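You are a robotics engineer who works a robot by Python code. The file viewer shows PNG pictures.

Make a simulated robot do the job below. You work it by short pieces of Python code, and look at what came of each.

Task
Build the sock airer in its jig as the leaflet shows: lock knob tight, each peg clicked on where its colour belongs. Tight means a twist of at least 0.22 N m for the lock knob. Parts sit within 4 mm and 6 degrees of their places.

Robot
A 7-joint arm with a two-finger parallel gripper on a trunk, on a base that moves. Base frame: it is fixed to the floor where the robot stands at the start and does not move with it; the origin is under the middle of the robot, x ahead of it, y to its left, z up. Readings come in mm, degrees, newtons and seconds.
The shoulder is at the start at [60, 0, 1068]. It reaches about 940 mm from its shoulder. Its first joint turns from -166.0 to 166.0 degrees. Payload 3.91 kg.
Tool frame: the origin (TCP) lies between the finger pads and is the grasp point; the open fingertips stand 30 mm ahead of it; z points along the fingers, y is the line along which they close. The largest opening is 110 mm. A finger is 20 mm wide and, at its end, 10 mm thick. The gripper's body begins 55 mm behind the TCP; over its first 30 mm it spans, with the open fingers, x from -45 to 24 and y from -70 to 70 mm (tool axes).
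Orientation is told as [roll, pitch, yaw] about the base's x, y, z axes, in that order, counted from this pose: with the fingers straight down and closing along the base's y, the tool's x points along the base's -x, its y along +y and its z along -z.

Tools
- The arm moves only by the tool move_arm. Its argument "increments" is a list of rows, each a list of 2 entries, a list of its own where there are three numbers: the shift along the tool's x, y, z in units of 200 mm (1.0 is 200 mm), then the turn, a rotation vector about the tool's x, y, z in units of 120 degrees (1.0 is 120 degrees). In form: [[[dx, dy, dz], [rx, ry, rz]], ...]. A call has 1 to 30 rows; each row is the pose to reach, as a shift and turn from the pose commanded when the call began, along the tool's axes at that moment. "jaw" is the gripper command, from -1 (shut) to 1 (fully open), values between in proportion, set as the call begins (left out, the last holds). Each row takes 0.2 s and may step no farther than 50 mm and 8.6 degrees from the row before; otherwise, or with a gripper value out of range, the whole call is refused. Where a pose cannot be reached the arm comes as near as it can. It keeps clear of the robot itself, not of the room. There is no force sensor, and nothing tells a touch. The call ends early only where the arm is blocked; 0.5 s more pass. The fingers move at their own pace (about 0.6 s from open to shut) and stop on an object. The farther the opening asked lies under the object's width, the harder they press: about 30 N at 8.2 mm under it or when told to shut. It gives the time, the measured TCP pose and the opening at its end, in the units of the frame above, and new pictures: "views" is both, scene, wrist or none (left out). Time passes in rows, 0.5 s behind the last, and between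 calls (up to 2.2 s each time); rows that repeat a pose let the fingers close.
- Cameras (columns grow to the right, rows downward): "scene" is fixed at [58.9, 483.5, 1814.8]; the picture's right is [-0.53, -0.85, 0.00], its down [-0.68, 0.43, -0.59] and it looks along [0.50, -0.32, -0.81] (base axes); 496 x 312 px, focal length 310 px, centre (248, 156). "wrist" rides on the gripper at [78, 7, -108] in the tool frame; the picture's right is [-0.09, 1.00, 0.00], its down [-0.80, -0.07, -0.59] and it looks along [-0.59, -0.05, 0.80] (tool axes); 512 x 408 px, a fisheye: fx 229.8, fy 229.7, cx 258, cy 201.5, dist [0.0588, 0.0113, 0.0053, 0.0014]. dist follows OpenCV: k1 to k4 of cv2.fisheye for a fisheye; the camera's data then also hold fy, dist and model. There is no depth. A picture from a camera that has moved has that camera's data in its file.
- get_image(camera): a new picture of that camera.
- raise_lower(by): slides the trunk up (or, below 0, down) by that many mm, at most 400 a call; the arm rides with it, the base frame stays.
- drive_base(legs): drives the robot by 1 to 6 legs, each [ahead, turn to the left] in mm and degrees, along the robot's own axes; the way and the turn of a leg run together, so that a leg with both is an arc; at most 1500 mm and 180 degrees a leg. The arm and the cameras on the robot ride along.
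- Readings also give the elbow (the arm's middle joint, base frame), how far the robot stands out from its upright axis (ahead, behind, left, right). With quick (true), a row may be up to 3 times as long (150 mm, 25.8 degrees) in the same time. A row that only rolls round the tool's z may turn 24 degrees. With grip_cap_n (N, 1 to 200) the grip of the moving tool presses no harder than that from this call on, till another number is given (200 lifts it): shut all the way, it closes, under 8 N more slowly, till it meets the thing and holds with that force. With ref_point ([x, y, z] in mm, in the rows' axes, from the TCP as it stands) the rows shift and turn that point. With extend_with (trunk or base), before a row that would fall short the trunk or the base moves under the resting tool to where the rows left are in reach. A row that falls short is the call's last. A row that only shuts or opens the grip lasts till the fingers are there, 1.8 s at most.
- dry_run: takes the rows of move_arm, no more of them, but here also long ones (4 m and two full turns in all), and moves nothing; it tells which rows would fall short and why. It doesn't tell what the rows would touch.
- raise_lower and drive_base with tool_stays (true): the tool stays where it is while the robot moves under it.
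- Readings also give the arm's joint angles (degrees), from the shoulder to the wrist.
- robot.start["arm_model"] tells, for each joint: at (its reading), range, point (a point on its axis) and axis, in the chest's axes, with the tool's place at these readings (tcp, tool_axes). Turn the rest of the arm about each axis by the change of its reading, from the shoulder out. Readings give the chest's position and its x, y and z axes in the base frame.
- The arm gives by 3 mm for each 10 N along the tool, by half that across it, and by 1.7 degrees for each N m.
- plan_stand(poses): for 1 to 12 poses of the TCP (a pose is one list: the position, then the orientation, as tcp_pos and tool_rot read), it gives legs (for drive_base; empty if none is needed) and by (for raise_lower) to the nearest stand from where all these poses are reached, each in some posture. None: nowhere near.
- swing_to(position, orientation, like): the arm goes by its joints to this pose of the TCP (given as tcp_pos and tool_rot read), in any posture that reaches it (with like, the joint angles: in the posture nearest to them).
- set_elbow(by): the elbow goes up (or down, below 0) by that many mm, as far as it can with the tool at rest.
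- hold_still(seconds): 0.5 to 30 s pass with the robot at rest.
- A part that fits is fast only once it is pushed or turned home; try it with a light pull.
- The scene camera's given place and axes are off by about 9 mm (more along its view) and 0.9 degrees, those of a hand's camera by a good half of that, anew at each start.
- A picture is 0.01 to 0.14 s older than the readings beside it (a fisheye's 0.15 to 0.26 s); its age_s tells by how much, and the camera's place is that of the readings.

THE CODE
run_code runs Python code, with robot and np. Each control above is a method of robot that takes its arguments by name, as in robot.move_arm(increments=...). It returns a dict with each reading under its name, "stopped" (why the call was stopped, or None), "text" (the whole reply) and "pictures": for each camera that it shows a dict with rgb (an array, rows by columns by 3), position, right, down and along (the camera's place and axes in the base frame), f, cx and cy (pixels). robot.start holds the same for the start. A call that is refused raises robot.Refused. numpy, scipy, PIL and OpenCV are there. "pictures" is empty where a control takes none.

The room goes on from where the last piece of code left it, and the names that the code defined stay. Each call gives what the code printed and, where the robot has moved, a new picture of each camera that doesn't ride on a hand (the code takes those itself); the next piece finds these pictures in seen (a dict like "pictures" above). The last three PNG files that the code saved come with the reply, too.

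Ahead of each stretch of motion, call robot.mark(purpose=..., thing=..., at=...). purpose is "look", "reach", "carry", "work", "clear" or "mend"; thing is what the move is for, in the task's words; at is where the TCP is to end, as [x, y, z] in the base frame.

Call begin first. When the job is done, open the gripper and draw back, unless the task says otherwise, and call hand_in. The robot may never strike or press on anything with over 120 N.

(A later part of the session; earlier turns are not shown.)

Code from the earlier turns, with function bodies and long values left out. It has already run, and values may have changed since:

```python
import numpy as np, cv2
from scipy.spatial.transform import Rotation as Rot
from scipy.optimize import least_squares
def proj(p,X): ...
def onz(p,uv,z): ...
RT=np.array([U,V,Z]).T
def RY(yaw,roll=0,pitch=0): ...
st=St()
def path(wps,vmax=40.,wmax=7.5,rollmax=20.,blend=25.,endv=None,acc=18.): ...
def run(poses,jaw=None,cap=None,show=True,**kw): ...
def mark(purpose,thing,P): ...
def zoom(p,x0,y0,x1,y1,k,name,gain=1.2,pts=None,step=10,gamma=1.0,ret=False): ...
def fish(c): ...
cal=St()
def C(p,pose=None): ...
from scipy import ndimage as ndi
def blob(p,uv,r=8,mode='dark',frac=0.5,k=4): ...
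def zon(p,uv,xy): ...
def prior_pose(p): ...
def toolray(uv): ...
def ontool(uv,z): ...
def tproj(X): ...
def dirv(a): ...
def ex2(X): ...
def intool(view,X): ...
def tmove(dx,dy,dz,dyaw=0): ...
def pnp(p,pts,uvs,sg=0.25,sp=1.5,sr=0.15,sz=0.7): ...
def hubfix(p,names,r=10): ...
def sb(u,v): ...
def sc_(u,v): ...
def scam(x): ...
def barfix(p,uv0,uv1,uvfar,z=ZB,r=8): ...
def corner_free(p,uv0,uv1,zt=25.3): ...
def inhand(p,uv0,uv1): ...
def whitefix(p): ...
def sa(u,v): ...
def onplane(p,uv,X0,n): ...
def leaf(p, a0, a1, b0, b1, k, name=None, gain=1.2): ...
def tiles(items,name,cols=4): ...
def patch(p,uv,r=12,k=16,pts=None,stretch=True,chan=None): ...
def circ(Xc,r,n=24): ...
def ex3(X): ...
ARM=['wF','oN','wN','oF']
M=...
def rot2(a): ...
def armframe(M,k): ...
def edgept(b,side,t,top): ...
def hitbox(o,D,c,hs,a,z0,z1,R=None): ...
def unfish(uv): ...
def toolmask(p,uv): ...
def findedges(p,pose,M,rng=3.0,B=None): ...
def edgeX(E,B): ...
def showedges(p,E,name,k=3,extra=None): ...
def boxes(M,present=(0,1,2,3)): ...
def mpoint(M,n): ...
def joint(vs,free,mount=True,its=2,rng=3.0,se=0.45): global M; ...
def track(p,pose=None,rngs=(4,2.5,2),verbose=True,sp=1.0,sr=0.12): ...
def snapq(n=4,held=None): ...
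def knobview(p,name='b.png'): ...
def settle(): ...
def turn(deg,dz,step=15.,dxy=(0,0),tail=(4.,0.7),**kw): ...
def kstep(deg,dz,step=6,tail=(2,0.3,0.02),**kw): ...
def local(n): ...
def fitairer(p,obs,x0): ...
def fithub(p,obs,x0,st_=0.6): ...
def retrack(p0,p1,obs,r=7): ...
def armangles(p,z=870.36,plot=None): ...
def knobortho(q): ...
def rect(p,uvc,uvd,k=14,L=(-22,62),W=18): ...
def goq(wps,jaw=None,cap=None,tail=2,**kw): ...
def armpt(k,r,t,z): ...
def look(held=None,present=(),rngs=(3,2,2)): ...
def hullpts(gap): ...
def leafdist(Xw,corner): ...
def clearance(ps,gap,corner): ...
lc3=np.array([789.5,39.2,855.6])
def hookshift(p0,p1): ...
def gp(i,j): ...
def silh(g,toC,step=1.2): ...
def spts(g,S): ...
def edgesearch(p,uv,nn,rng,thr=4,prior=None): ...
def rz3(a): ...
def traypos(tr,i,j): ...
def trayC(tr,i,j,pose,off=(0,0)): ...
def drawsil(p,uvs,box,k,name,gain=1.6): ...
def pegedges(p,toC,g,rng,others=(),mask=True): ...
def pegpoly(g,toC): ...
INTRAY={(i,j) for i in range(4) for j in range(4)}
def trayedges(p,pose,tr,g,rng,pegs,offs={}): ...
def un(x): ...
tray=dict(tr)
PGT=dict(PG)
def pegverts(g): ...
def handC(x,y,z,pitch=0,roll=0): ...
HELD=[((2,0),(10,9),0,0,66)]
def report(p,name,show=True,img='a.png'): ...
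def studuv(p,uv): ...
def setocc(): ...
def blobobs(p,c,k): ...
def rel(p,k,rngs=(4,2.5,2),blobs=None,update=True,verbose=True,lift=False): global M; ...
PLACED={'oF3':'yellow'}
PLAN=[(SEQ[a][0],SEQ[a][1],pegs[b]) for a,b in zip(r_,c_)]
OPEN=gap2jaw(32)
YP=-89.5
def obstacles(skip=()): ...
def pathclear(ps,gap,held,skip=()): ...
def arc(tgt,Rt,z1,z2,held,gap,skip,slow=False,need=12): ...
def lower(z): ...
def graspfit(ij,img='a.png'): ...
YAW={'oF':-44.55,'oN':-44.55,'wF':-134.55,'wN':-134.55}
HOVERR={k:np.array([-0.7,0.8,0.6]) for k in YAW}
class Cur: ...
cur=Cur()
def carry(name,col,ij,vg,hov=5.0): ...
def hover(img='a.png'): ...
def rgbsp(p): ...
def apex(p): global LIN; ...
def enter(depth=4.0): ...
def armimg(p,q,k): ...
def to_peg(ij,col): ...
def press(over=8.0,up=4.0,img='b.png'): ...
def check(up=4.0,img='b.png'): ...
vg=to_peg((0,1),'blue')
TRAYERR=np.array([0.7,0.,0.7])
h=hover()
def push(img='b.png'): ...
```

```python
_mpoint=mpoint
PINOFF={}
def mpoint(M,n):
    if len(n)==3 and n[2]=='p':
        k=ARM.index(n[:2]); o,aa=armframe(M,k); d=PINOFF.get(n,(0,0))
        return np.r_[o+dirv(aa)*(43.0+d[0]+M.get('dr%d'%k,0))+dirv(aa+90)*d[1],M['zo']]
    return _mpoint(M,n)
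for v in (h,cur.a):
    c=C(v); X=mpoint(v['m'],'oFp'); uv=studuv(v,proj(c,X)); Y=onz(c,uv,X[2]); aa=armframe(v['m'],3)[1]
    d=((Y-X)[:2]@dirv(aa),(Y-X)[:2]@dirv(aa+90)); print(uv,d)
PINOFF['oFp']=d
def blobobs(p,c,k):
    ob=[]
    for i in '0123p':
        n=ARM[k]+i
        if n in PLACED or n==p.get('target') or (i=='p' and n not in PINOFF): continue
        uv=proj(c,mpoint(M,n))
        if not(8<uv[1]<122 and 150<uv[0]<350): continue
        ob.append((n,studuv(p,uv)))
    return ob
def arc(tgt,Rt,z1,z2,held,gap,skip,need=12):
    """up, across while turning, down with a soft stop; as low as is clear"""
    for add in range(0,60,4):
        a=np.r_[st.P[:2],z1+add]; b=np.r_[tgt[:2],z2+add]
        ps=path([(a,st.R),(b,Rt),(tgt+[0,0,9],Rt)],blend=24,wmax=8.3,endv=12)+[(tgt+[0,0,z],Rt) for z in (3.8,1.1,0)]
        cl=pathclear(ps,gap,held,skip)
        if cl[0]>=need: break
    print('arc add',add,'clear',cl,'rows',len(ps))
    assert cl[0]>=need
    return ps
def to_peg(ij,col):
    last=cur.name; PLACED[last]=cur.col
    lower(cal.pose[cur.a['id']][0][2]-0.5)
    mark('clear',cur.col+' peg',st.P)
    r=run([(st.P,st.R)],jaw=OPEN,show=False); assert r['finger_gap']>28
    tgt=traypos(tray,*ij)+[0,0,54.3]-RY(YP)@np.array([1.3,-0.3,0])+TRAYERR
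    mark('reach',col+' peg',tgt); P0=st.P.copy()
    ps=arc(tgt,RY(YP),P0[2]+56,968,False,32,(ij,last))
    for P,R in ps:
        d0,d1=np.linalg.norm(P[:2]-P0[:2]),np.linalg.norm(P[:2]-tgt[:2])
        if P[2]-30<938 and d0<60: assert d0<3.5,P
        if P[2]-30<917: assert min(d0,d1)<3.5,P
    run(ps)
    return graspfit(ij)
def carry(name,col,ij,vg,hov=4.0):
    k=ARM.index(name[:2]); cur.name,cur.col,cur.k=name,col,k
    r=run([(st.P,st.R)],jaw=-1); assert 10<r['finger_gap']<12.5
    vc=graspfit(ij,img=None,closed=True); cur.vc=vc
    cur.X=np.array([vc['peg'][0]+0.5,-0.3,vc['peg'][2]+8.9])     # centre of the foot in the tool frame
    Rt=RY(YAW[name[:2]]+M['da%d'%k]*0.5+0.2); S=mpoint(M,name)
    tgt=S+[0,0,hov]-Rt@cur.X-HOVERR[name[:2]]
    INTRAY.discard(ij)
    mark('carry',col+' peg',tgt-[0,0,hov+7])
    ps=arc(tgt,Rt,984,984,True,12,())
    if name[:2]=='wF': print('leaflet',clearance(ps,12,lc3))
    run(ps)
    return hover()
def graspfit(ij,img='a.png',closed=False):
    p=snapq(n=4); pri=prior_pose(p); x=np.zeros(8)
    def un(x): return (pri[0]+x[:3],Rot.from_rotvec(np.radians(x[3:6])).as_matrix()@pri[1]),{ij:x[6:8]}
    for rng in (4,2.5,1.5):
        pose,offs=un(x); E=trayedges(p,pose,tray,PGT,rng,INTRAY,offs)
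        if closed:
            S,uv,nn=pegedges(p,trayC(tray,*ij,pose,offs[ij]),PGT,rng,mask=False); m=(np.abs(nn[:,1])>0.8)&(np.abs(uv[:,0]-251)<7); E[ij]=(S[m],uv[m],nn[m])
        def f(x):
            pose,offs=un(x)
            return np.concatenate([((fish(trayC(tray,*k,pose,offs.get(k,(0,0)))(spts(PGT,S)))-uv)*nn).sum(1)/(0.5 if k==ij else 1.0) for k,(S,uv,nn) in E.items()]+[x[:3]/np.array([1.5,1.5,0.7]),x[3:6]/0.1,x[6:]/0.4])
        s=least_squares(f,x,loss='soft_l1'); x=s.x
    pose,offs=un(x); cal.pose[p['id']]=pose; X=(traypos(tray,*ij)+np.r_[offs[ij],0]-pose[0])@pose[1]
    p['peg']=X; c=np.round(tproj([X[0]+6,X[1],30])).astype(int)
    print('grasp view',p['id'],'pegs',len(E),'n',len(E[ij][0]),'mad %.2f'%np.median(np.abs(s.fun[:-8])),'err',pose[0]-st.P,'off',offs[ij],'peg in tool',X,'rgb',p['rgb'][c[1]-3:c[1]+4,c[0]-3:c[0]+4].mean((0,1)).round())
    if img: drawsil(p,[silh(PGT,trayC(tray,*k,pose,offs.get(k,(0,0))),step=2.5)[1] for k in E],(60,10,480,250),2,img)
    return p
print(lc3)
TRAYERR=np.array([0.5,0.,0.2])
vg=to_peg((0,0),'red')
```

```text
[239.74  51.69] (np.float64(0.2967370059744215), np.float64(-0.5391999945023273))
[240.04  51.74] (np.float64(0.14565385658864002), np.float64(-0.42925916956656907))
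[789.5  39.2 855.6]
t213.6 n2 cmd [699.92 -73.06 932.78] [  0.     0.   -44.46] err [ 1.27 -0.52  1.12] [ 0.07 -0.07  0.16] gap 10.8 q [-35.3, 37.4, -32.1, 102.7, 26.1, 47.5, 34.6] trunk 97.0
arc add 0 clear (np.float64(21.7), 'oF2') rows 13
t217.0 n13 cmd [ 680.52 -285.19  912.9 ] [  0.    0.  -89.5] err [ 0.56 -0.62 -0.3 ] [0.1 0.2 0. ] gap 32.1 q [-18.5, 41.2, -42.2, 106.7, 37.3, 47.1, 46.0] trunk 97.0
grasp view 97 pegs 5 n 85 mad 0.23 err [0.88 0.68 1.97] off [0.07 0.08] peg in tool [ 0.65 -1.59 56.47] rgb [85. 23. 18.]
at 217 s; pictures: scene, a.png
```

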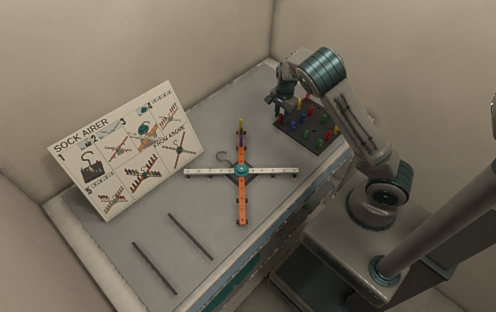

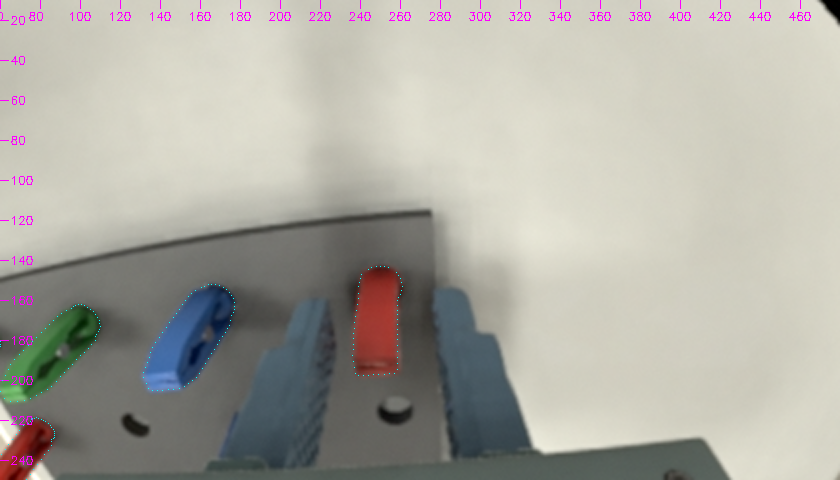

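```python
HOVERR['oF']=np.array([-0.6,0.5,0.5])
h=carry('oF0','red',(0,0),vg)
```

```text
t217.6 n1 cmd [ 680.52 -285.19  912.9 ] [  0.    0.  -89.5] err [ 0.44 -0.7  -0.2 ] [0.1 0.2 0. ] gap 11.3 q [-18.5, 41.2, -42.2, 106.7, 37.3, 47.1, 46.0] trunk 97.0
grasp view 98 pegs 6 n 17 mad 0.15 err [0.61 0.01 0.23] off [0.06 0.17] peg in tool [ 1.31 -1.2  54.74] rgb [82. 22. 18.]
arc add 24 clear (np.float64(13.2), 'oF1') rows 15
t221.1 n15 cmd [672.2  -46.33 944.28] [  0.     0.   -44.38] err [-0.78 -0.06  0.02] [ 0.14 -0.14 -0.12] gap 11.3 q [-40.5, 33.8, -32.9, 107.0, 24.8, 46.3, 39.0] trunk 97.0
rel 99 n 100 24 mad 0.09 blobs [-0. -0.] err [-0.62  1.47  0.15  0.08 -0.08 -0.09] arm [1.18 0.19 0.2 ] lift 0.0 stud in tool [ 0.46 -0.54 67.28]
foot edge -0.82 top edge 0.40 px; stud from foot [-1.36 -0.24  3.64]
at 221 s; pictures: scene, a.png
```

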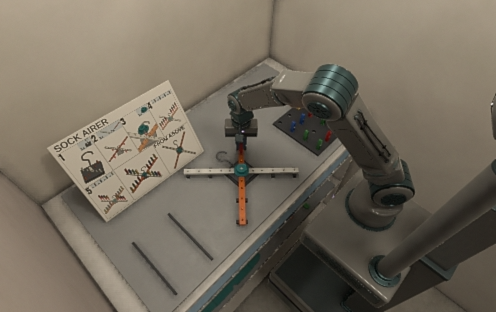

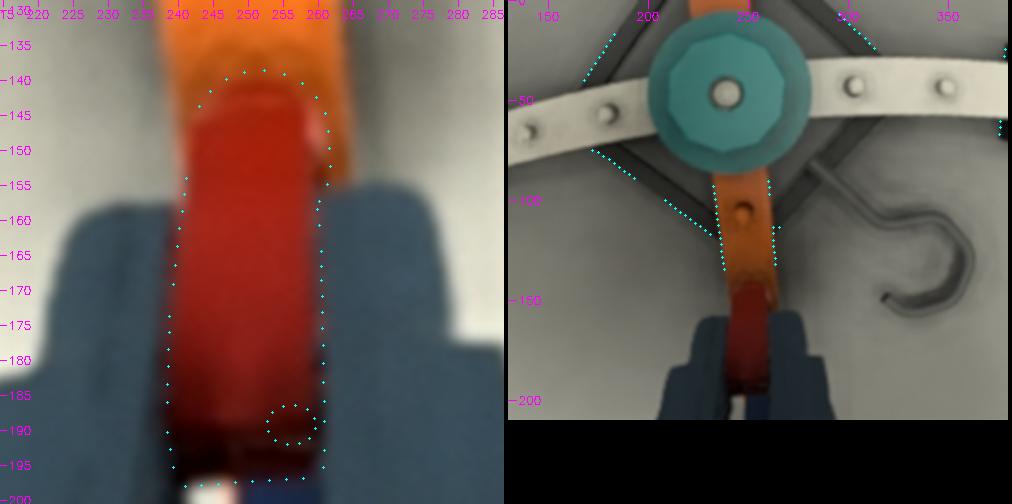

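```python
def hubcentre(p,show=None):
    """centre of the knob's flange and of the screw, against the model"""
    c=C(p); out=[]
    for r,z in ((27.7,873.),):
        a=np.arange(0,360,5.); X=np.c_[M['hx']+r*np.cos(np.radians(a)),M['hy']+r*np.sin(np.radians(a)),np.full(len(a),z)]
        uv=proj(c,X); nn=uv-proj(c,np.array([M['hx'],M['hy'],z])); nn/=np.linalg.norm(nn,axis=1)[:,None]
        e,gm=edgesearch(p,uv,nn,3.); ok=np.isfinite(e)&(uv[:,1]>4); W=np.array([onz(c,q,z) for q in uv[ok]+e[ok,None]*nn[ok]])[:,:2]
        s=least_squares(lambda x:(np.linalg.norm(W-x[:2],axis=1)-x[2])/0.2,[M['hx'],M['hy'],r],loss='soft_l1'); out=s.x
    d=out[:2]-[M['hx'],M['hy']]; aa=M['a']+90*cur.k
    print('flange r %.2f, centre shift along arm %.2f, across %.2f'%(out[2],d@dirv(aa),d@dirv(aa+90)))
    uv,dia=blob(p,proj(c,mpoint(M,'stud')),r=8,mode='darkR' if False else 'red',frac=0.5); d=(onz(c,uv,M['zst'])-mpoint(M,'stud'))[:2]; print('screw',d@dirv(aa),d@dirv(aa+90))
hubcentre(h)
c=C(h); tiles([patch(h,proj(c,mpoint(M,'oFp')),r=14,k=14,pts=proj(c,circ(mpoint(M,'oFp'),3,12))),patch(h,(251,146),r=14,k=14,pts=apex(h)[2]),patch(h,(251,146),r=14,k=14,pts=apex(h)[2],chan=1)],'a.png',cols=3)
```

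```text
flange r 28.19, centre shift along arm -0.02, across 0.53
screw -0.013989883580812539 0.8072379474701504
at 221 s; pictures: a.png
```

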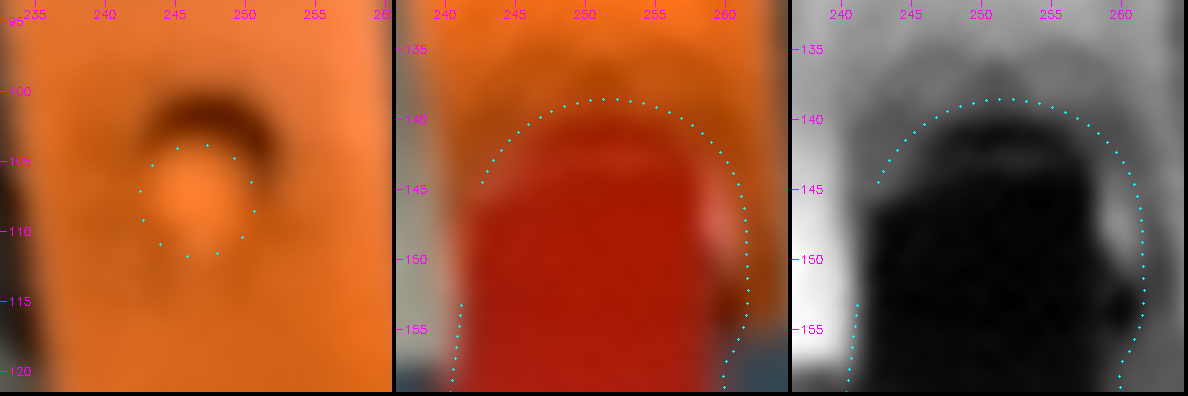

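```python
cur.X=cur.X+[-0.4,0,0]; cur.d=np.array([-0.8,-0.25,3.64]); ok=push()
```

```text
t222.8 n8 cmd [672.6  -47.07 924.7 ] [  0.     0.   -44.38] err [-1.28 -0.13 10.  ] [ 0.36 -0.21 -0.12] gap 11.3 q [-40.4, 35.3, -33.2, 107.2, 26.9, 45.2, 37.1] trunk 97.0
rel 100 n 95 23 mad 0.09 blobs [-0.1 -0. ] err [-0.92  0.44  9.14  0.32 -0.19 -0.16] arm [0.63 0.02 0.58] lift 0.0 stud in tool [ 1.31 -0.25 56.7 ]
pressed: stud in by 6.9 mm, force about 27 N edges [ 0.13 -0.2 ]
t223.7 n4 cmd [672.6  -47.07 937.84] [  0.     0.   -44.38] err [ 0.57  0.25 -0.44] [ 0.07 -0.07 -0.12] gap 11.3 q [-40.8, 34.8, -33.5, 107.3, 26.3, 45.6, 37.6] trunk 97.0
rel 101 n 96 23 mad 0.09 blobs [-0.2  0. ] err [-0.78  0.49 -2.99  0.1  -0.05 -0.18] arm [ 0.65 -0.09  0.45] lift 1.3 stud in tool [ 1.55 -0.19 56.4 ]
pull: aim 4.0 mm up, hand rose 1.0 mm (readings 2.7, 3.0), arm fell behind by 0.04 mm
HOLDS
at 224 s; pictures: scene, b.png
```

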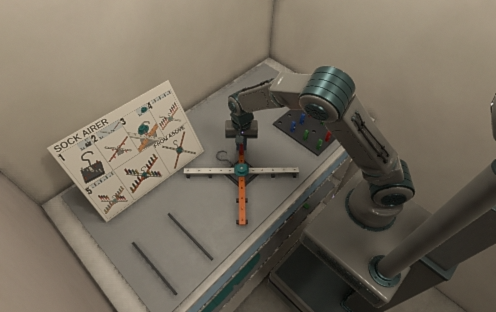

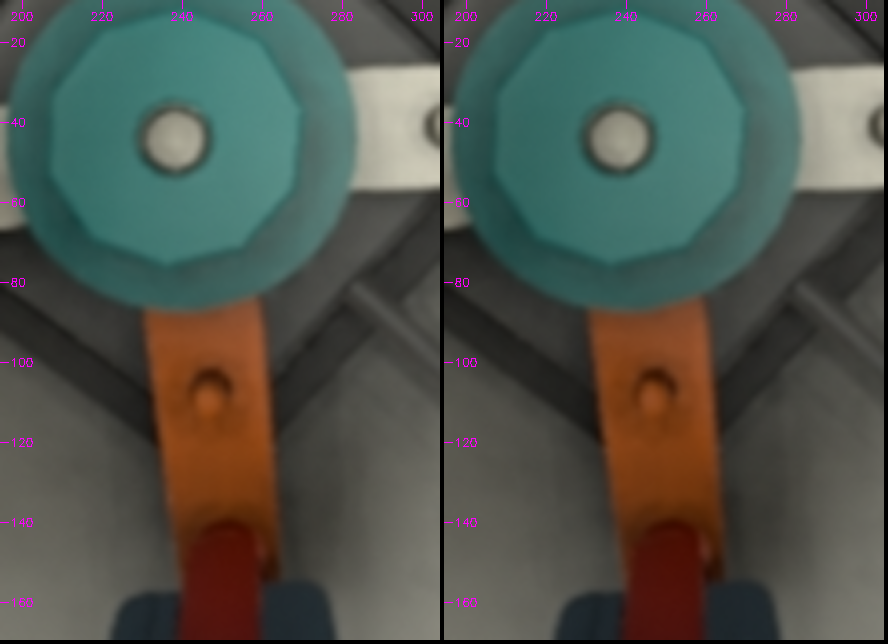

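```python
def colname(p):
    X=p['peg']; c=np.round(tproj([X[0]+6,X[1],30])).astype(int); r,g,b=p['rgb'][c[1]-3:c[1]+4,c[0]-3:c[0]+4].mean((0,1))
    return 'blue' if b>max(r,g) else 'green' if g>r else 'yellow' if g>0.6*r else 'red'
def nextpeg():
    name,col,ij=[q for q in PLAN if q[0] not in PLACED and q[0]!=cur.name][0]; print('>>>',name,col,ij)
    vg=to_peg(ij,col); cur.vg=vg; X=vg['peg']
    assert colname(vg)==col and abs(X[1])<4 and abs(X[0]-1.3)<3.5 and 51<X[2]<58.5
    return carry(name,col,ij,vg)
_hover=hover
def hover(img='c.png'): return _hover(img)
TRAYERR=np.array([0.1,0.,0.])
print(robot.plan_stand(poses=[list(map(float,np.r_[RT@np.r_[mpoint(M,'oN%d'%i)[:2],z],0,0,-44.5+13.8])) for i in (0,3) for z in (924,1010)])['text'])
h=nextpeg()
```

```text
legs: []
by: 0.0
>>> oN0 red (1, 2)
t224.3 n2 cmd [672.6  -47.07 933.34] [  0.     0.   -44.38] err [-1.01  0.12  0.46] [ 0.07 -0.07 -0.12] gap 11.3 q [-40.6, 35.1, -33.3, 107.3, 26.5, 45.3, 37.4] trunk 97.0
arc add 0 clear (np.float64(21.0), 'oF1') rows 17
t228.5 n17 cmd [ 615.81 -406.02  912.7 ] [  0.    0.  -89.5] err [ 0.14  0.49 -0.2 ] [ 0.1 -0.1  0.1] gap 32.2 q [-3.9, 39.4, -43.2, 110.6, 38.1, 45.3, 28.4] trunk 97.0
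grasp view 102 pegs 9 n 84 mad 0.26 err [-0.47  0.25  0.6 ] off [-0.31  0.06] peg in tool [ 0.8  -0.35 54.9 ] rgb [84. 14. 10.]
t229.1 n1 cmd [ 615.81 -406.02  912.7 ] [  0.    0.  -89.5] err [ 0.11  0.39 -0.3 ] [ 0.1 -0.1  0.1] gap 11.4 q [-3.9, 39.4, -43.2, 110.6, 38.1, 45.3, 28.4] trunk 97.0
grasp view 103 pegs 10 n 17 mad 0.21 err [-0.94  0.25 -0.4 ] off [0.02 0.22] peg in tool [ 0.96  0.45 53.91] rgb [86. 15. 12.]
arc add 4 clear (np.float64(12.6), (1, 1)) rows 20
t233.4 n20 cmd [566.13  57.46 943.35] [  0.     0.   -44.27] err [-0.63  0.32 -1.25] [ 0.07  0.07 -0.03] gap 11.4 q [-59.4, 27.4, -32.8, 118.1, 22.5, 40.8, 56.3] trunk 97.0
rel 104 n 61 75 mad 0.11 blobs [ 0.2 -0.   0.3  0. ] err [-0.26  0.21 -0.56  0.03  0.18  0.02] arm [-0.31  0.45  0.34] lift -0.0 stud in tool [ 2.35 -0.53 65.65]
foot edge 0.35 top edge 0.15 px; stud from foot [ 0.89 -0.23  2.84]
at 233 s; pictures: scene, a.png, c.png
```

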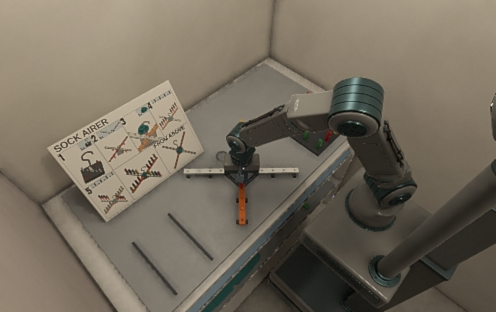

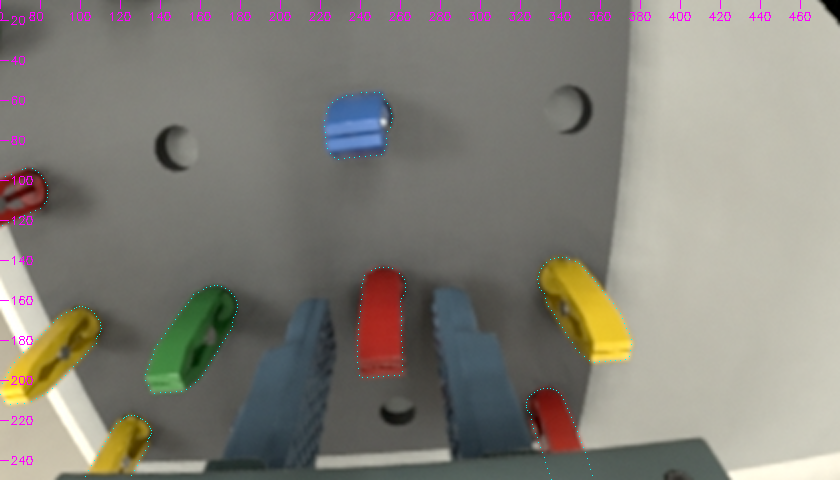

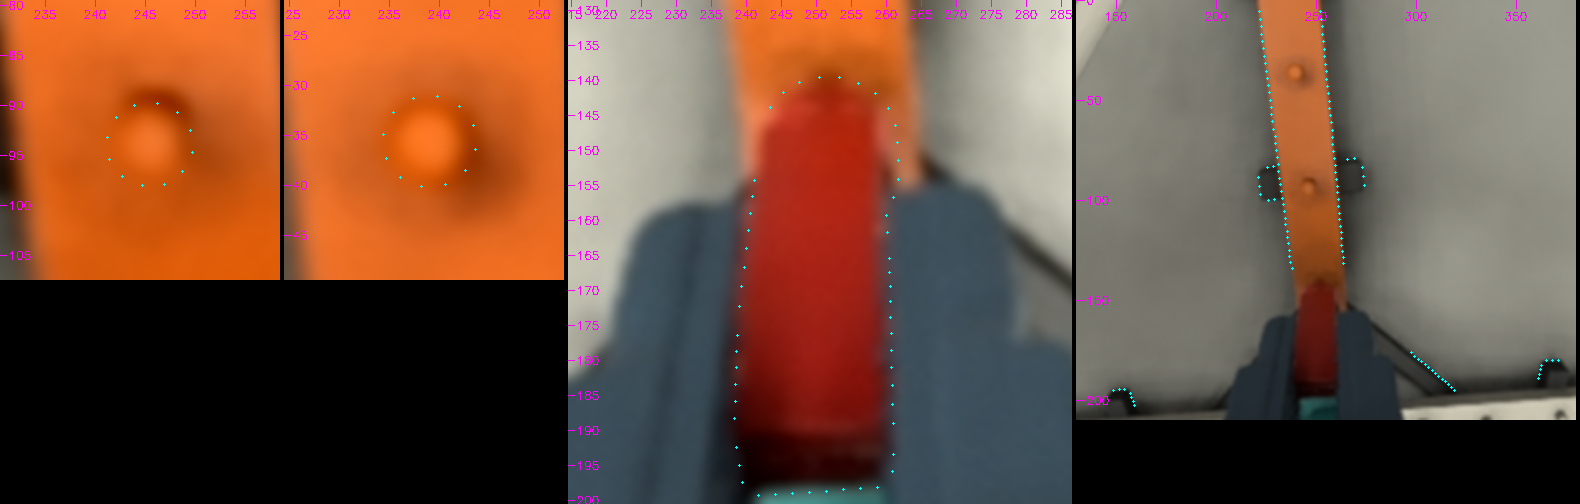

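```python
ok=push()
if ok:
    HOVERR['oN']=np.array([-0.3,0.2,-0.5]); h=nextpeg()
```

```text
t235.1 n8 cmd [565.34  57.92 923.87] [  0.     0.   -44.27] err [-0.51  0.03  9.93] [ 0.21 -0.07 -0.03] gap 11.4 q [-58.5, 28.4, -31.7, 118.3, 23.6, 39.4, 55.5] trunk 97.0
rel 105 n 67 71 mad 0.12 blobs [ 0.5  0.5  0.2 -0.4] err [-0.52  0.65  9.57  0.3   0.13  0.06] arm [-0.5   0.27  0.94] lift -0.0 stud in tool [ 1.44 -0.35 56.32]
pressed: stud in by 6.5 mm, force about 29 N edges [-0.4  -0.44]
t236.2 n4 cmd [565.34  57.92 937.44] [  0.     0.   -44.27] err [-1.7   0.22 -1.54] [-0.    0.14 -0.02] gap 11.4 q [-59.0, 27.8, -32.1, 118.4, 22.9, 39.9, 56.2] trunk 97.0
rel 106 n 64 71 mad 0.11 blobs [ 0.4  0.1  0.1 -0.2] err [-0.67  0.57 -1.68 -0.04  0.15 -0.01] arm [-0.15  0.42  0.64] lift 1.4 stud in tool [ 1.32 -0.39 57.23]
pull: aim 4.0 mm up, hand rose 2.3 mm (readings 2.1, 4.0), arm fell behind by -0.12 mm
HOLDS
>>> oN1 blue (1, 0)
t236.8 n2 cmd [565.34  57.92 932.94] [  0.     0.   -44.27] err [-0.46  0.63 -0.24] [-0.    0.14 -0.02] gap 11.4 q [-58.8, 28.2, -31.9, 118.4, 23.2, 39.6, 56.0] trunk 97.0
arc add 0 clear (np.float64(24.2), (2, 0)) rows 16
t240.7 n16 cmd [ 614.85 -285.71  912.7 ] [  0.    0.  -89.5] err [-0.97 -1.62  2.4 ] [0.1 0.4 0.1] gap 32.1 q [-19.6, 34.0, -42.7, 119.5, 35.8, 40.3, 42.6] trunk 97.0
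grasp view 107 pegs 5 n 82 mad 0.20 err [-0.79 -0.01  2.81] off [-0.12 -0.  ] peg in tool [ 1.23  0.68 57.1 ] rgb [24. 41. 70.]
t241.3 n1 cmd [ 614.85 -285.71  912.7 ] [  0.    0.  -89.5] err [-1.12 -1.38  2.3 ] [-0.4 -0.   0.1] gap 11.7 q [-19.9, 33.8, -42.8, 119.9, 35.8, 39.6, 42.7] trunk 97.0
grasp view 108 pegs 5 n 18 mad 0.15 err [-1.02 -0.13  1.05] off [0.02 0.14] peg in tool [ 1.83  0.7  55.35] rgb [24. 42. 71.]
arc add 28 clear (np.float64(13.8), 'oN0') rows 19
t245.5 n19 cmd [536.99  85.88 945.88] [  0.     0.   -44.21] err [-0.88 -0.19  0.92] [ 0.07 -0.07  0.01] gap 11.7 q [-65.5, 26.1, -33.4, 119.7, 22.0, 40.1, 61.9] trunk 97.0
rel 109 n 70 68 mad 0.11 blobs [ 0.3 -0.1  0.2  0.1] err [-0.43  0.12  0.06  0.08 -0.09  0.06] arm [-0.59  0.33  0.58] lift -0.0 stud in tool [ 1.94 -0.28 68.81]
foot edge -0.52 top edge 0.97 px; stud from foot [-0.39  0.02  4.56]
at 246 s; pictures: scene, b.png, a.png, c.png
```

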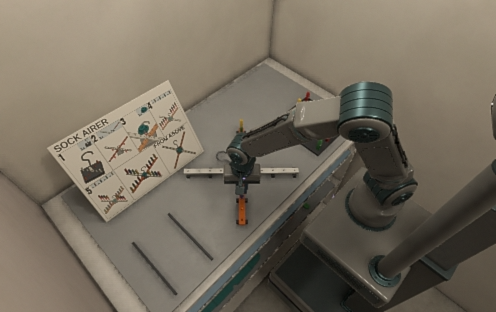

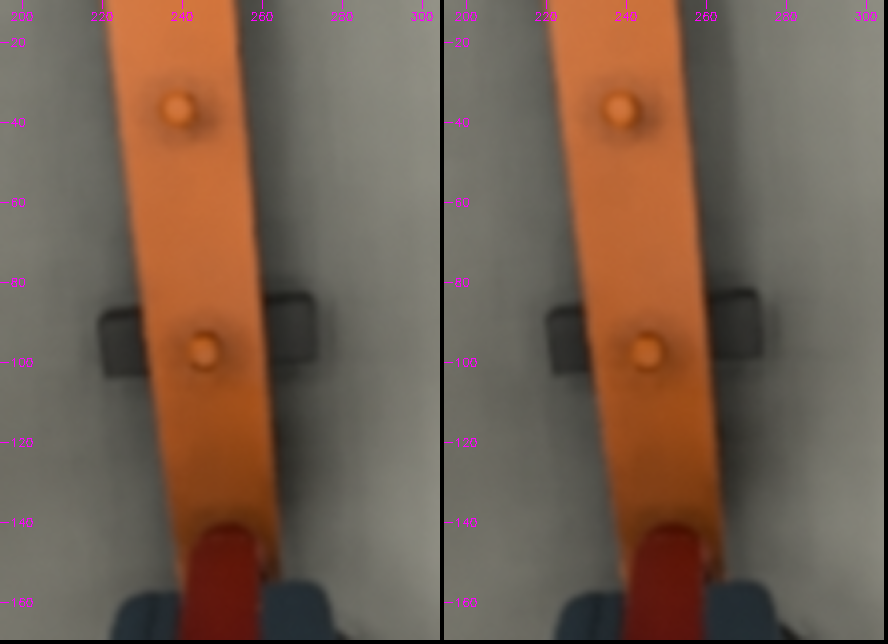

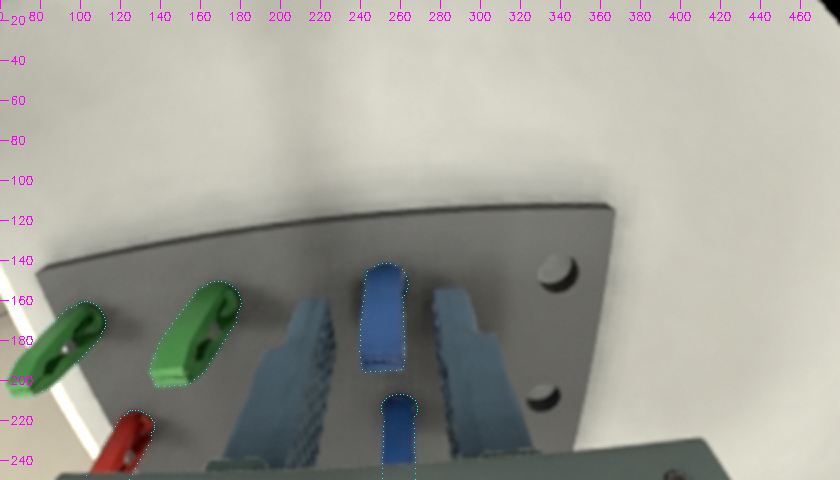

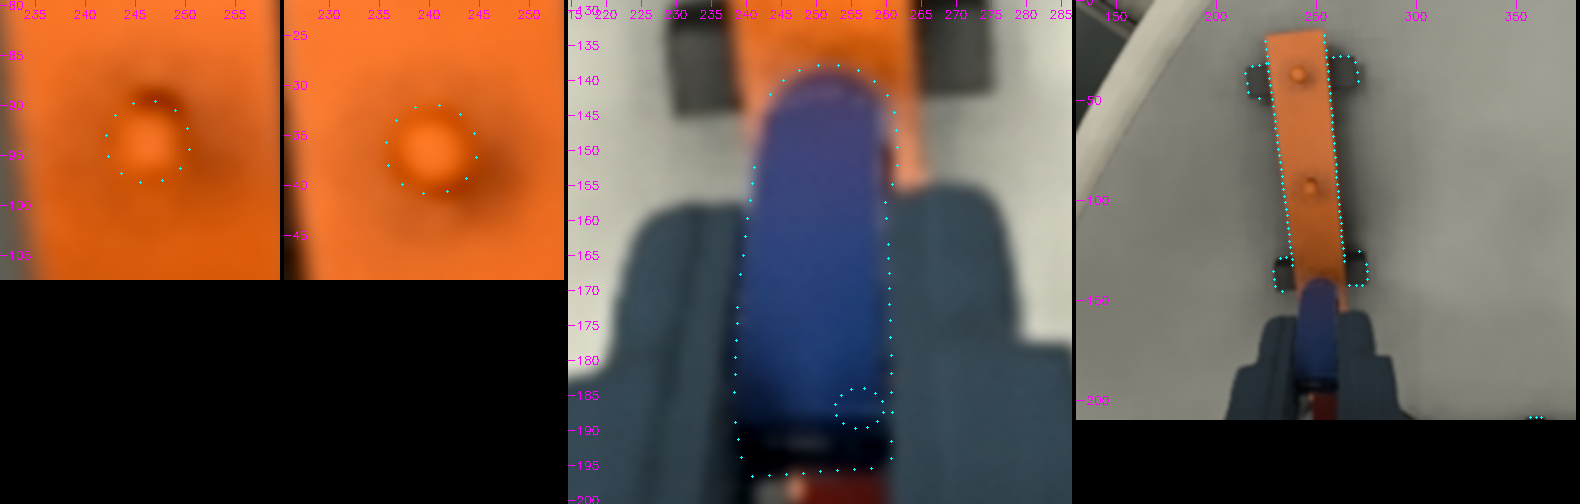

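```python
def endedge(p,k,plot=False):
    """radius of the arm's outer end (top edge) in the arm's own frame, less its shift"""
    m=p['m']; c=C(p); o,aa=armframe(m,k); rs=np.arange(204,217,0.1); ts=np.arange(-6,6.1,1.)
    X=np.concatenate([o+rs[:,None,None]*dirv(aa)+ts[None,:,None]*dirv(aa+90),np.full((len(rs),len(ts),1),m['zt'])],-1); uv=proj(c,X)
    I=ndi.map_coordinates(p['rgb'][...,0].astype(float),[uv[...,1],uv[...,0]],order=3).mean(1); G=-ndi.gaussian_filter1d(I,3,order=1)
    if plot: print(np.round(I[::5]))
    return rs[np.argmax(G)]-m.get('dr%d'%k,0)
print('end',endedge(h,1,True))
FB={'yellow':0.2,'green':-0.13,'blue':-0.45,'red':-0.3}
def refine(p,white=False):
    ea,et,_=apex(p); J=np.array([[1.25,0.47],[-1.6,-0.9]]); y=np.array([ea-(FB[cur.col] if not white else 0),et+0.1]); w=np.where(np.isfinite(y),1/0.4,0); y=np.nan_to_num(y)
    A=np.vstack([J*w[:,None],np.diag([1/0.4,1/0.8])]); d=np.linalg.lstsq(A,np.r_[y*w,0,0],rcond=None)[0]
    cur.X=cur.X+[d[0],0,d[1]]; cur.d=p['X']-cur.X; print('in-hand refine',d,'stud from foot',cur.d)
refine(h)
ok=push()
if ok:
    HOVERR['oN']=np.array([-0.4,0.2,-0.2]); h=nextpeg(); refine(h); print('end',endedge(h,1,True))
```

```text
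[189. 189. 189. 189. 189. 189. 189. 190. 189. 184. 171. 152. 134. 121. 115. 114. 116. 118. 119. 120. 120. 121. 122. 123. 124. 125.]
end 208.92193479362638
in-hand refine [-0.12 -0.59] stud from foot [-0.27  0.02  5.15]
t247.2 n8 cmd [537.2   85.71 924.72] [  0.     0.   -44.21] err [-0.45 -0.38  9.98] [ 0.28 -0.14  0.11] gap 11.7 q [-64.1, 27.5, -32.0, 119.9, 23.5, 38.5, 60.5] trunk 97.0
rel 110 n 59 66 mad 0.13 blobs [ 0.5  0.3  0.  -0.2] err [-0.3   0.14  9.41  0.37 -0.03  0.12] arm [-0.17 -0.24  0.89] lift -0.0 stud in tool [ 2.36 -0.15 57.  ]
pressed: stud in by 6.7 mm, force about 28 N edges [0.04 0.25]
t248.1 n4 cmd [537.2   85.71 938.12] [  0.     0.   -44.21] err [-0.97  0.47 -1.72] [ 0.   -0.14 -0.09] gap 11.7 q [-64.7, 27.1, -32.4, 119.9, 22.8, 38.9, 61.3] trunk 97.0
rel 111 n 60 66 mad 0.11 blobs [ 0.2  0.1  0.1 -0.1] err [-0.24  0.55 -3.09  0.02 -0.07  0.05] arm [-0.09 -0.27  0.87] lift -0.1 stud in tool [ 2.37 -0.3  58.  ]
pull: aim 4.0 mm up, hand rose 0.9 mm (readings 1.7, 2.5), arm fell behind by -0.05 mm
HOLDS
>>> oN2 green (3, 0)
t248.8 n2 cmd [537.2   85.71 933.62] [  0.     0.   -44.21] err [-0.77  0.42  0.08] [0.   0.   0.01] gap 11.7 q [-64.3, 27.4, -32.1, 119.9, 23.1, 38.7, 60.8] trunk 97.0
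arc add 0 clear (np.float64(20.4), 'oN0') rows 17
t253.1 n17 cmd [ 484.31 -286.74  912.7 ] [  0.    0.  -89.5] err [ 0.39  0.46 -1.  ] [ 0.2 -0.1  0.4] gap 32.1 q [-20.5, 20.8, -46.6, 142.2, 34.5, 27.5, 33.6] trunk 97.0
grasp view 112 pegs 5 n 81 mad 0.23 err [-1.74 -0.21 -0.42] off [0.13 0.07] peg in tool [ 1.39  1.53 53.89] rgb [27. 54. 26.]
t253.7 n1 cmd [ 484.31 -286.74  912.7 ] [  0.    0.  -89.5] err [ 0.41  0.56 -1.  ] [ 0.1  0.1 -0.2] gap 11.2 q [-20.7, 20.9, -46.7, 142.2, 34.6, 27.5, 34.1] trunk 97.0
grasp view 113 pegs 4 n 17 mad 0.15 err [-1.39  0.82 -0.64] off [-0.12  0.03] peg in tool [ 0.37  0.94 53.66] rgb [26. 52. 25.]
arc add 20 clear (np.float64(12.7), 'oN1') rows 19
t257.7 n19 cmd [508.02 115.29 943.9 ] [  0.     0.   -44.47] err [-1.21  1.18 -0.7 ] [-0.07 -0.21 -0.23] gap 11.2 q [-70.0, 25.7, -31.7, 120.3, 20.8, 39.1, 69.1] trunk 97.0
rel 114 n 13 34 mad 0.09 blobs [ 0.3 -0. ] err [-1.25  1.08 -0.8  -0.02 -0.13 -0.17] arm [ 0.01 -0.28  0.57] lift -0.0 stud in tool [-0.56 -0.51 65.96]
foot edge -0.43 top edge 0.44 px; stud from foot [-1.42 -0.21  3.4 ]
in-hand refine [-0.13 -0.29] stud from foot [-1.29 -0.21  3.69]
[168. 169. 169. 169. 170. 170. 170. 169. 166. 158. 145. 126. 108.  96.  88.  85.  84.  86.  90.  94.  97. 100. 102. 103. 104. 105.]
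end 208.82971882917604
at 258 s; pictures: scene, b.png, a.png, c.png
```

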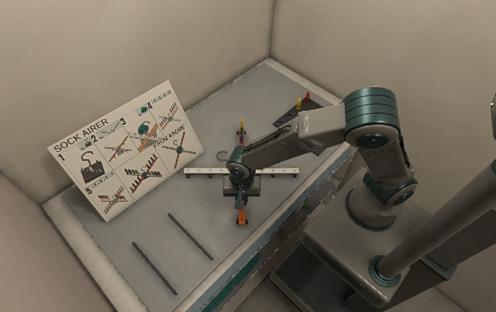

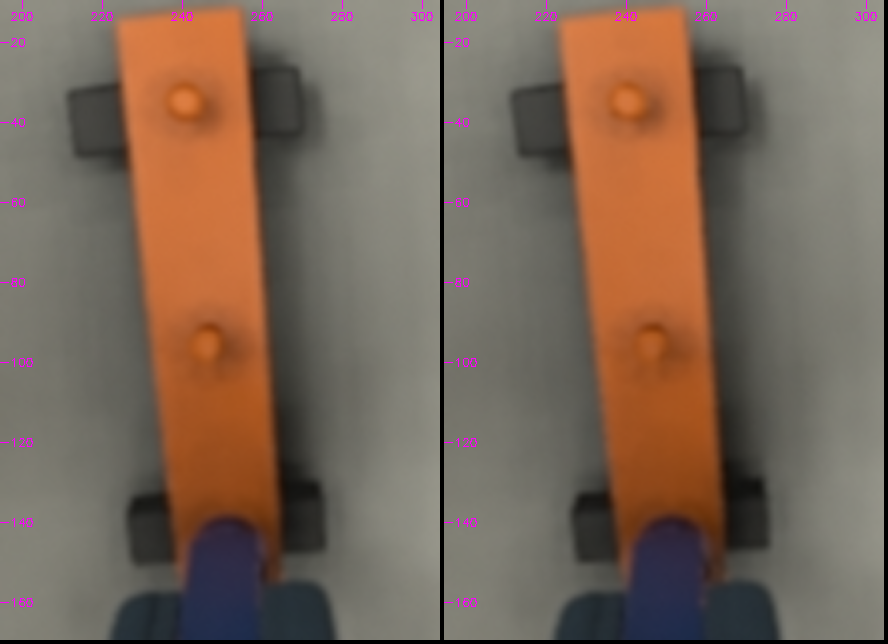

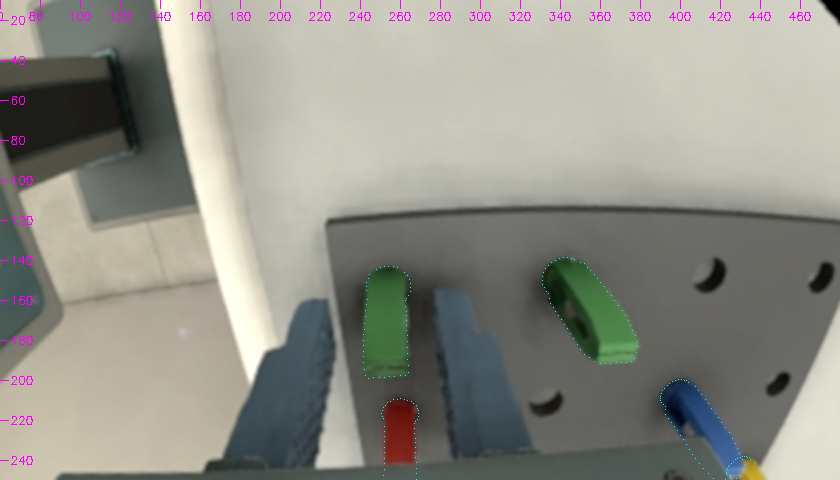

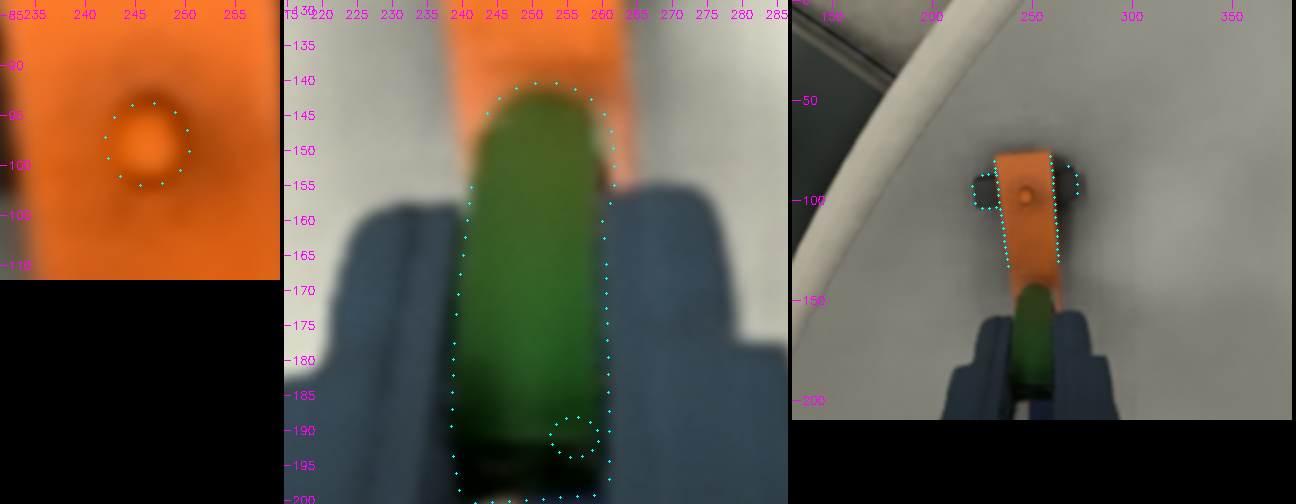

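```python
MEANERR=np.array([-0.5,0.5,0])
def push(img='b.png'):
    ch=0.6*(MEANERR-cur.p['err'][:3]); ch[2]=0; ch=ch@st.R
    dx,dy,dz=cur.d-ch; print('command shift',round(dx,2),round(dy,2)); seat=M['zt']+cur.X[2]; D=st.P[2]-(seat-9.3)
    assert np.hypot(*cur.d[:2])<2.0 and 0.8<dz<8
    mark('work',cur.col+' peg',[*tmove(dx,dy,0)[0][:2],seat])
    zs=[z for z in ([dz*0.45,dz*0.85] if dz>2.5 else [dz*0.5])]+[dz+1.5,dz+5]
    zs+=list(zs[-1]+(D-zs[-1])*np.array([0.45,0.82,0.98,1]))
    run([tmove(dx*(0.85 if i==0 else 1),dy*(0.85 if i==0 else 1),-z) for i,z in enumerate(zs)])
    return check(img=img)
ok=push()
if ok:
    HOVERR['oN']=np.array([-0.5,0.5,-0.4]); h=nextpeg(); refine(h); print('end',endedge(h,1,True))
```

```text
command shift -0.72 -0.28
t259.4 n8 cmd [508.34 114.58 923.33] [  0.     0.   -44.47] err [-1.18 -0.46  9.27] [ 0.35 -0.07  0.07] gap 11.2 q [-68.5, 27.0, -30.4, 120.6, 22.2, 37.6, 67.5] trunk 97.0
rel 115 n 11 32 mad 0.10 blobs [0.1 0. ] err [-0.46  0.27  8.15  0.22 -0.04  0.02] arm [-0.15 -0.24  0.7 ] lift -0.0 stud in tool [ 1.19 -0.23 54.35]
pressed: stud in by 7.9 mm, force about 24 N edges [0.03 0.  ]
t260.3 n4 cmd [508.34 114.58 935.48] [  0.     0.   -44.47] err [-1.55 -1.09 -0.18] [-0.14 -0.28 -0.23] gap 11.2 q [-69.1, 26.6, -30.8, 120.7, 21.5, 37.9, 68.3] trunk 97.0
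rel 116 n 13 32 mad 0.08 blobs [ 0.1 -0. ] err [-0.62  0.62 -3.42 -0.05 -0.19 -0.12] arm [ 0.01 -0.33  0.59] lift -0.3 stud in tool [ 1.   -0.26 55.21]
pull: aim 4.0 mm up, hand rose 0.6 mm (readings 2.7, 1.5), arm fell behind by -0.02 mm
HOLDS
>>> oN3 yellow (3, 2)
t261.0 n2 cmd [508.34 114.58 930.98] [  0.     0.   -44.47] err [-1.37 -1.24  2.32] [-0.07 -0.21 -0.23] gap 11.2 q [-68.8, 26.8, -30.5, 120.7, 21.8, 37.7, 68.1] trunk 97.0
arc add 0 clear (np.float64(20.7), 'oN1') rows 21
t266.0 n21 cmd [ 485.27 -407.06  912.7 ] [  0.    0.  -89.5] err [ 0.28 -1.56 -0.6 ] [-0.1 -0.2  0. ] gap 32.1 q [0.0, 27.9, -45.5, 131.2, 37.0, 33.9, 15.4] trunk 97.0
grasp view 117 pegs 8 n 86 mad 0.25 err [-0.57  0.13  0.28] off [-0.26  0.13] peg in tool [ 1.31 -0.39 54.58] rgb [116.  92.  11.]
t266.5 n1 cmd [ 485.27 -407.06  912.7 ] [  0.    0.  -89.5] err [ 0.28 -1.56 -0.7 ] [-0.1 -0.2  0. ] gap 11.1 q [0.1, 27.9, -45.5, 131.2, 37.1, 33.9, 15.4] trunk 97.0
grasp view 118 pegs 8 n 18 mad 0.26 err [-0.95 -0.5  -0.63] off [-0.01 -0.  ] peg in tool [ 1.83  0.31 53.67] rgb [113.  89.  10.]
arc add 24 clear (np.float64(13.0), 'oN2') rows 23
t271.4 n23 cmd [480.94 141.94 944.11] [  0.     0.   -44.47] err [-0.31 -0.4   0.39] [-0.14  0.14 -0.13] gap 11.1 q [-68.3, 24.4, -23.6, 119.9, 15.4, 38.8, 78.9] trunk 97.0
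rel 119 n 17 6 mad 0.11 blobs [] err [-0.24  0.8  -0.36 -0.08  0.16 -0.1 ] arm [-0.19 -0.29  0.7 ] lift 0.0 stud in tool [ 2.23 -0.3  66.61]
foot edge -0.20 top edge 0.31 px; stud from foot [-0.1  -0.    4.04]
in-hand refine [-0.14 -0.21] stud from foot [ 0.04 -0.    4.24]
[144. 145. 146. 147. 148. 149. 149. 150. 149. 145. 137. 123. 107.  93.  85.  81.  80.  79.  78.  77.  76.  76.  78.  80.  83.  86.]
end 209.0014409642238
at 271 s; pictures: scene, b.png, a.png, c.png
```

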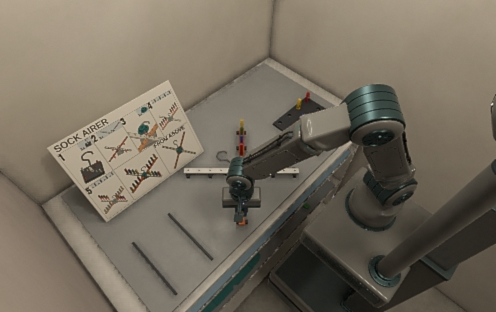

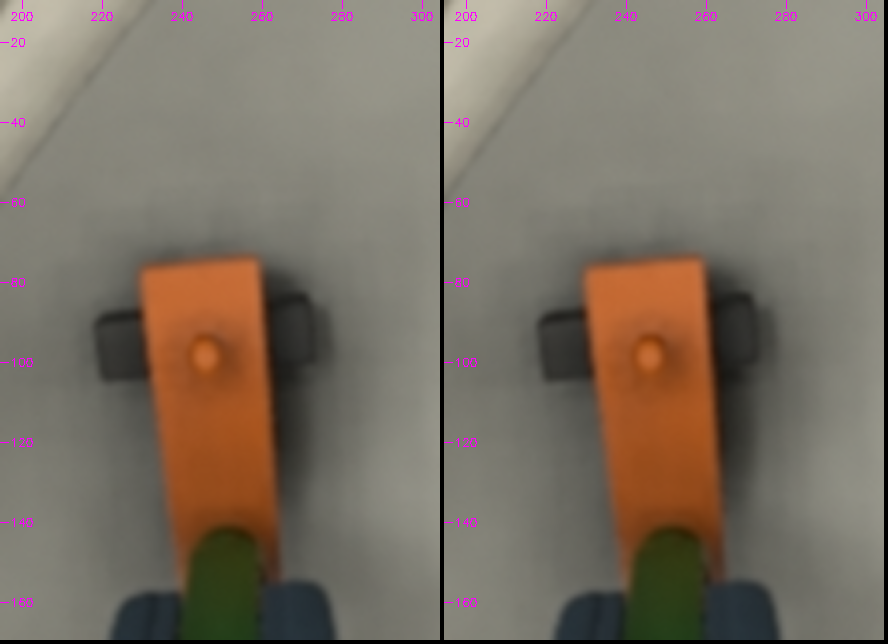

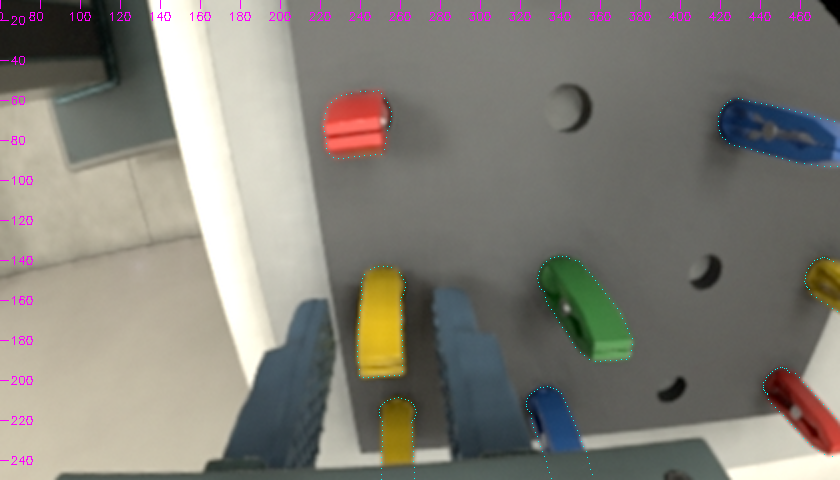

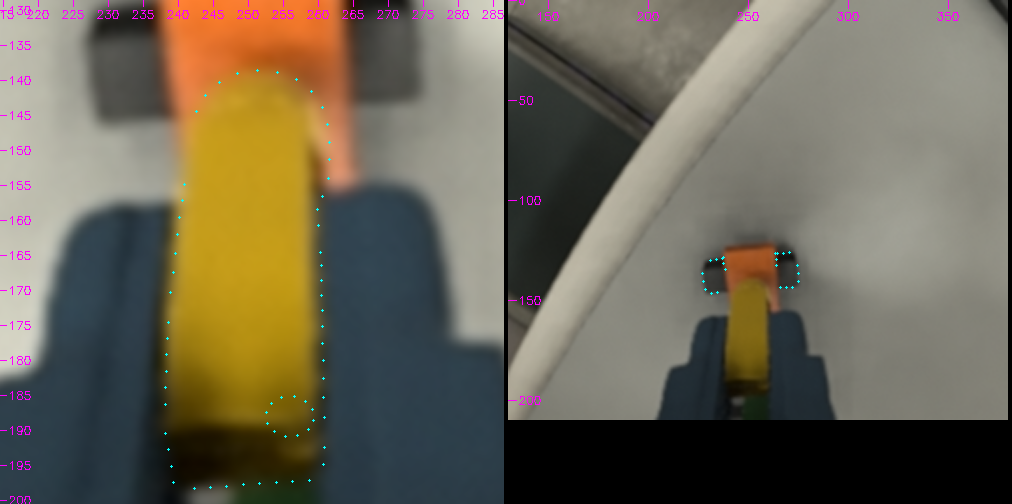

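```python
def check(up=4.2,img='b.png'):
    a=snapq(n=6,held=HELD); a['target']=cur.name; X=rel(a,cur.k); ins=cur.X[2]-X[2]
    print('pressed: stud in by %.1f mm, force about %.0f N (read z err %.1f)'%(ins,3.3*(a['err'][2]-0.9),a['read'][0][2]-st.P[2]),'edges',np.round(apex(a)[:2],2)); cur.a=a
    if not 5.4<ins<8.6: print('NOT HOME'); return False
    cur.seat=0.6*(M['zt']+cur.X[2])+0.4*cal.pose[a['id']][0][2]; U=cur.seat+up-st.P[2]
    run([tmove(0,0,U*0.4),tmove(0,0,U*0.8),tmove(0,0,U),tmove(0,0,U)])
    b=snapq(n=6,held=HELD); b['target']=cur.name; rel(b,cur.k,update=False,lift=True); cur.b=b
    rise=cal.pose[b['id']][0][2]-cal.pose[a['id']][0][2]; slip=armimg(a,b,cur.k)
    print('pull: aim %.1f mm up, hand rose %.1f mm (readings %.1f, %.1f), arm fell behind by %.2f mm'%(up,rise,b['read'][0][2]-a['read'][0][2],b['fromcam'][0][2]-a['fromcam'][0][2],slip))
    tiles([zoom(v,195,10,305,170,4,None,gain=1.1,step=20,ret=True) for v in (a,b)],img,cols=2)
    ok=slip<0.8; print('HOLDS' if ok else 'CHECK'); return ok
def to_peg(ij,col):
    last=cur.name; PLACED[last]=cur.col
    lower(cur.seat-0.3)
    mark('clear',cur.col+' peg',st.P)
    r=run([(st.P,st.R)],jaw=OPEN,show=False); assert r['finger_gap']>28
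    tgt=traypos(tray,*ij)+[0,0,54.3]-RY(YP)@np.array([1.3,-0.3,0])+TRAYERR
    mark('reach',col+' peg',tgt); P0=st.P.copy()
    ps=arc(tgt,RY(YP),P0[2]+56,968,False,32,(ij,last))
    if last[:2]=='wF': print('leaflet',clearance(ps,32,lc3))
    for P,R in ps:
        d0,d1=np.linalg.norm(P[:2]-P0[:2]),np.linalg.norm(P[:2]-tgt[:2])
        if P[2]-30<938 and d0<60: assert d0<3.5,P
        if P[2]-30<917: assert min(d0,d1)<3.5,P
    run(ps)
    return graspfit(ij)
for i in range(4):
    S=mpoint(M,'wF%d'%i); print(i,clearance([(np.r_[S[:2],z],RY(-134.55)) for z in (923,935,960,990,1010)],32,lc3))
print(robot.plan_stand(poses=[list(map(float,np.r_[RT@np.r_[mpoint(M,n)[:2],z],0,0,-134.5+13.8])) for n in ('wF0','wF3','wN0','wN3') for z in (924,1010)])['text'])
TRAYERR=np.array([0.5,0.,0.])
cur.d=cur.d+[0.1,0,0]; ok=push()
```

```text
0 [[ 95.22 893.   767.54]
 [101.22 905.   767.54]
 [113.72 930.   767.54]
 [128.72 960.   767.54]
 [138.72 980.   767.54]]
1 [[ 71.08 893.   795.41]
 [ 77.08 905.   795.41]
 [ 89.58 930.   795.41]
 [104.58 960.   795.41]
 [114.58 980.   795.41]]
2 [[ 46.94 893.   823.29]
 [ 52.94 905.   823.29]
 [ 65.44 930.   823.29]
 [ 80.44 960.   823.29]
 [ 90.44 980.   823.29]]
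3 [[ 22.8  893.   851.16]
 [ 28.8  905.   851.16]
 [ 41.3  930.   851.16]
 [ 56.3  960.   851.16]
 [ 66.3  980.   851.16]]
legs: [[0.0, -90.0], [-150.0, 0.0], [0.0, 90.0]]
by: 0.0
command shift 0.16 0.24
t273.1 n8 cmd [481.   142.22 923.43] [  0.     0.   -44.47] err [-1.09  0.11 10.57] [ 0.21  0.21 -0.13] gap 11.1 q [-68.7, 25.9, -24.3, 120.2, 17.7, 37.3, 76.8] trunk 97.0
rel 120 n 17 2 mad 0.15 blobs [] err [ 0.26 -0.07  8.4   0.15  0.19 -0.12] arm [-0.25 -0.34  0.7 ] lift -0.0 stud in tool [ 2.88 -0.25 54.7 ]
pressed: stud in by 7.7 mm, force about 25 N (read z err 10.6) edges [ 0.28 -0.12]
t274.3 n4 cmd [481.   142.22 936.56] [  0.     0.   -44.47] err [-0.21 -1.75  0.24] [ 0.07  0.21 -0.13] gap 11.1 q [-69.1, 25.2, -24.7, 120.4, 17.1, 37.8, 77.4] trunk 97.0
rel 121 n 16 4 mad 0.14 blobs [] err [-0.14 -0.59 -1.21  0.    0.22 -0.09] arm [ 0.01 -0.15  0.7 ] lift 2.5 stud in tool [ 3.03 -0.26 55.7 ]
pull: aim 4.2 mm up, hand rose 3.5 mm (readings 2.8, 4.8), arm fell behind by 0.14 mm
HOLDS
at 274 s; pictures: scene, b.png
```

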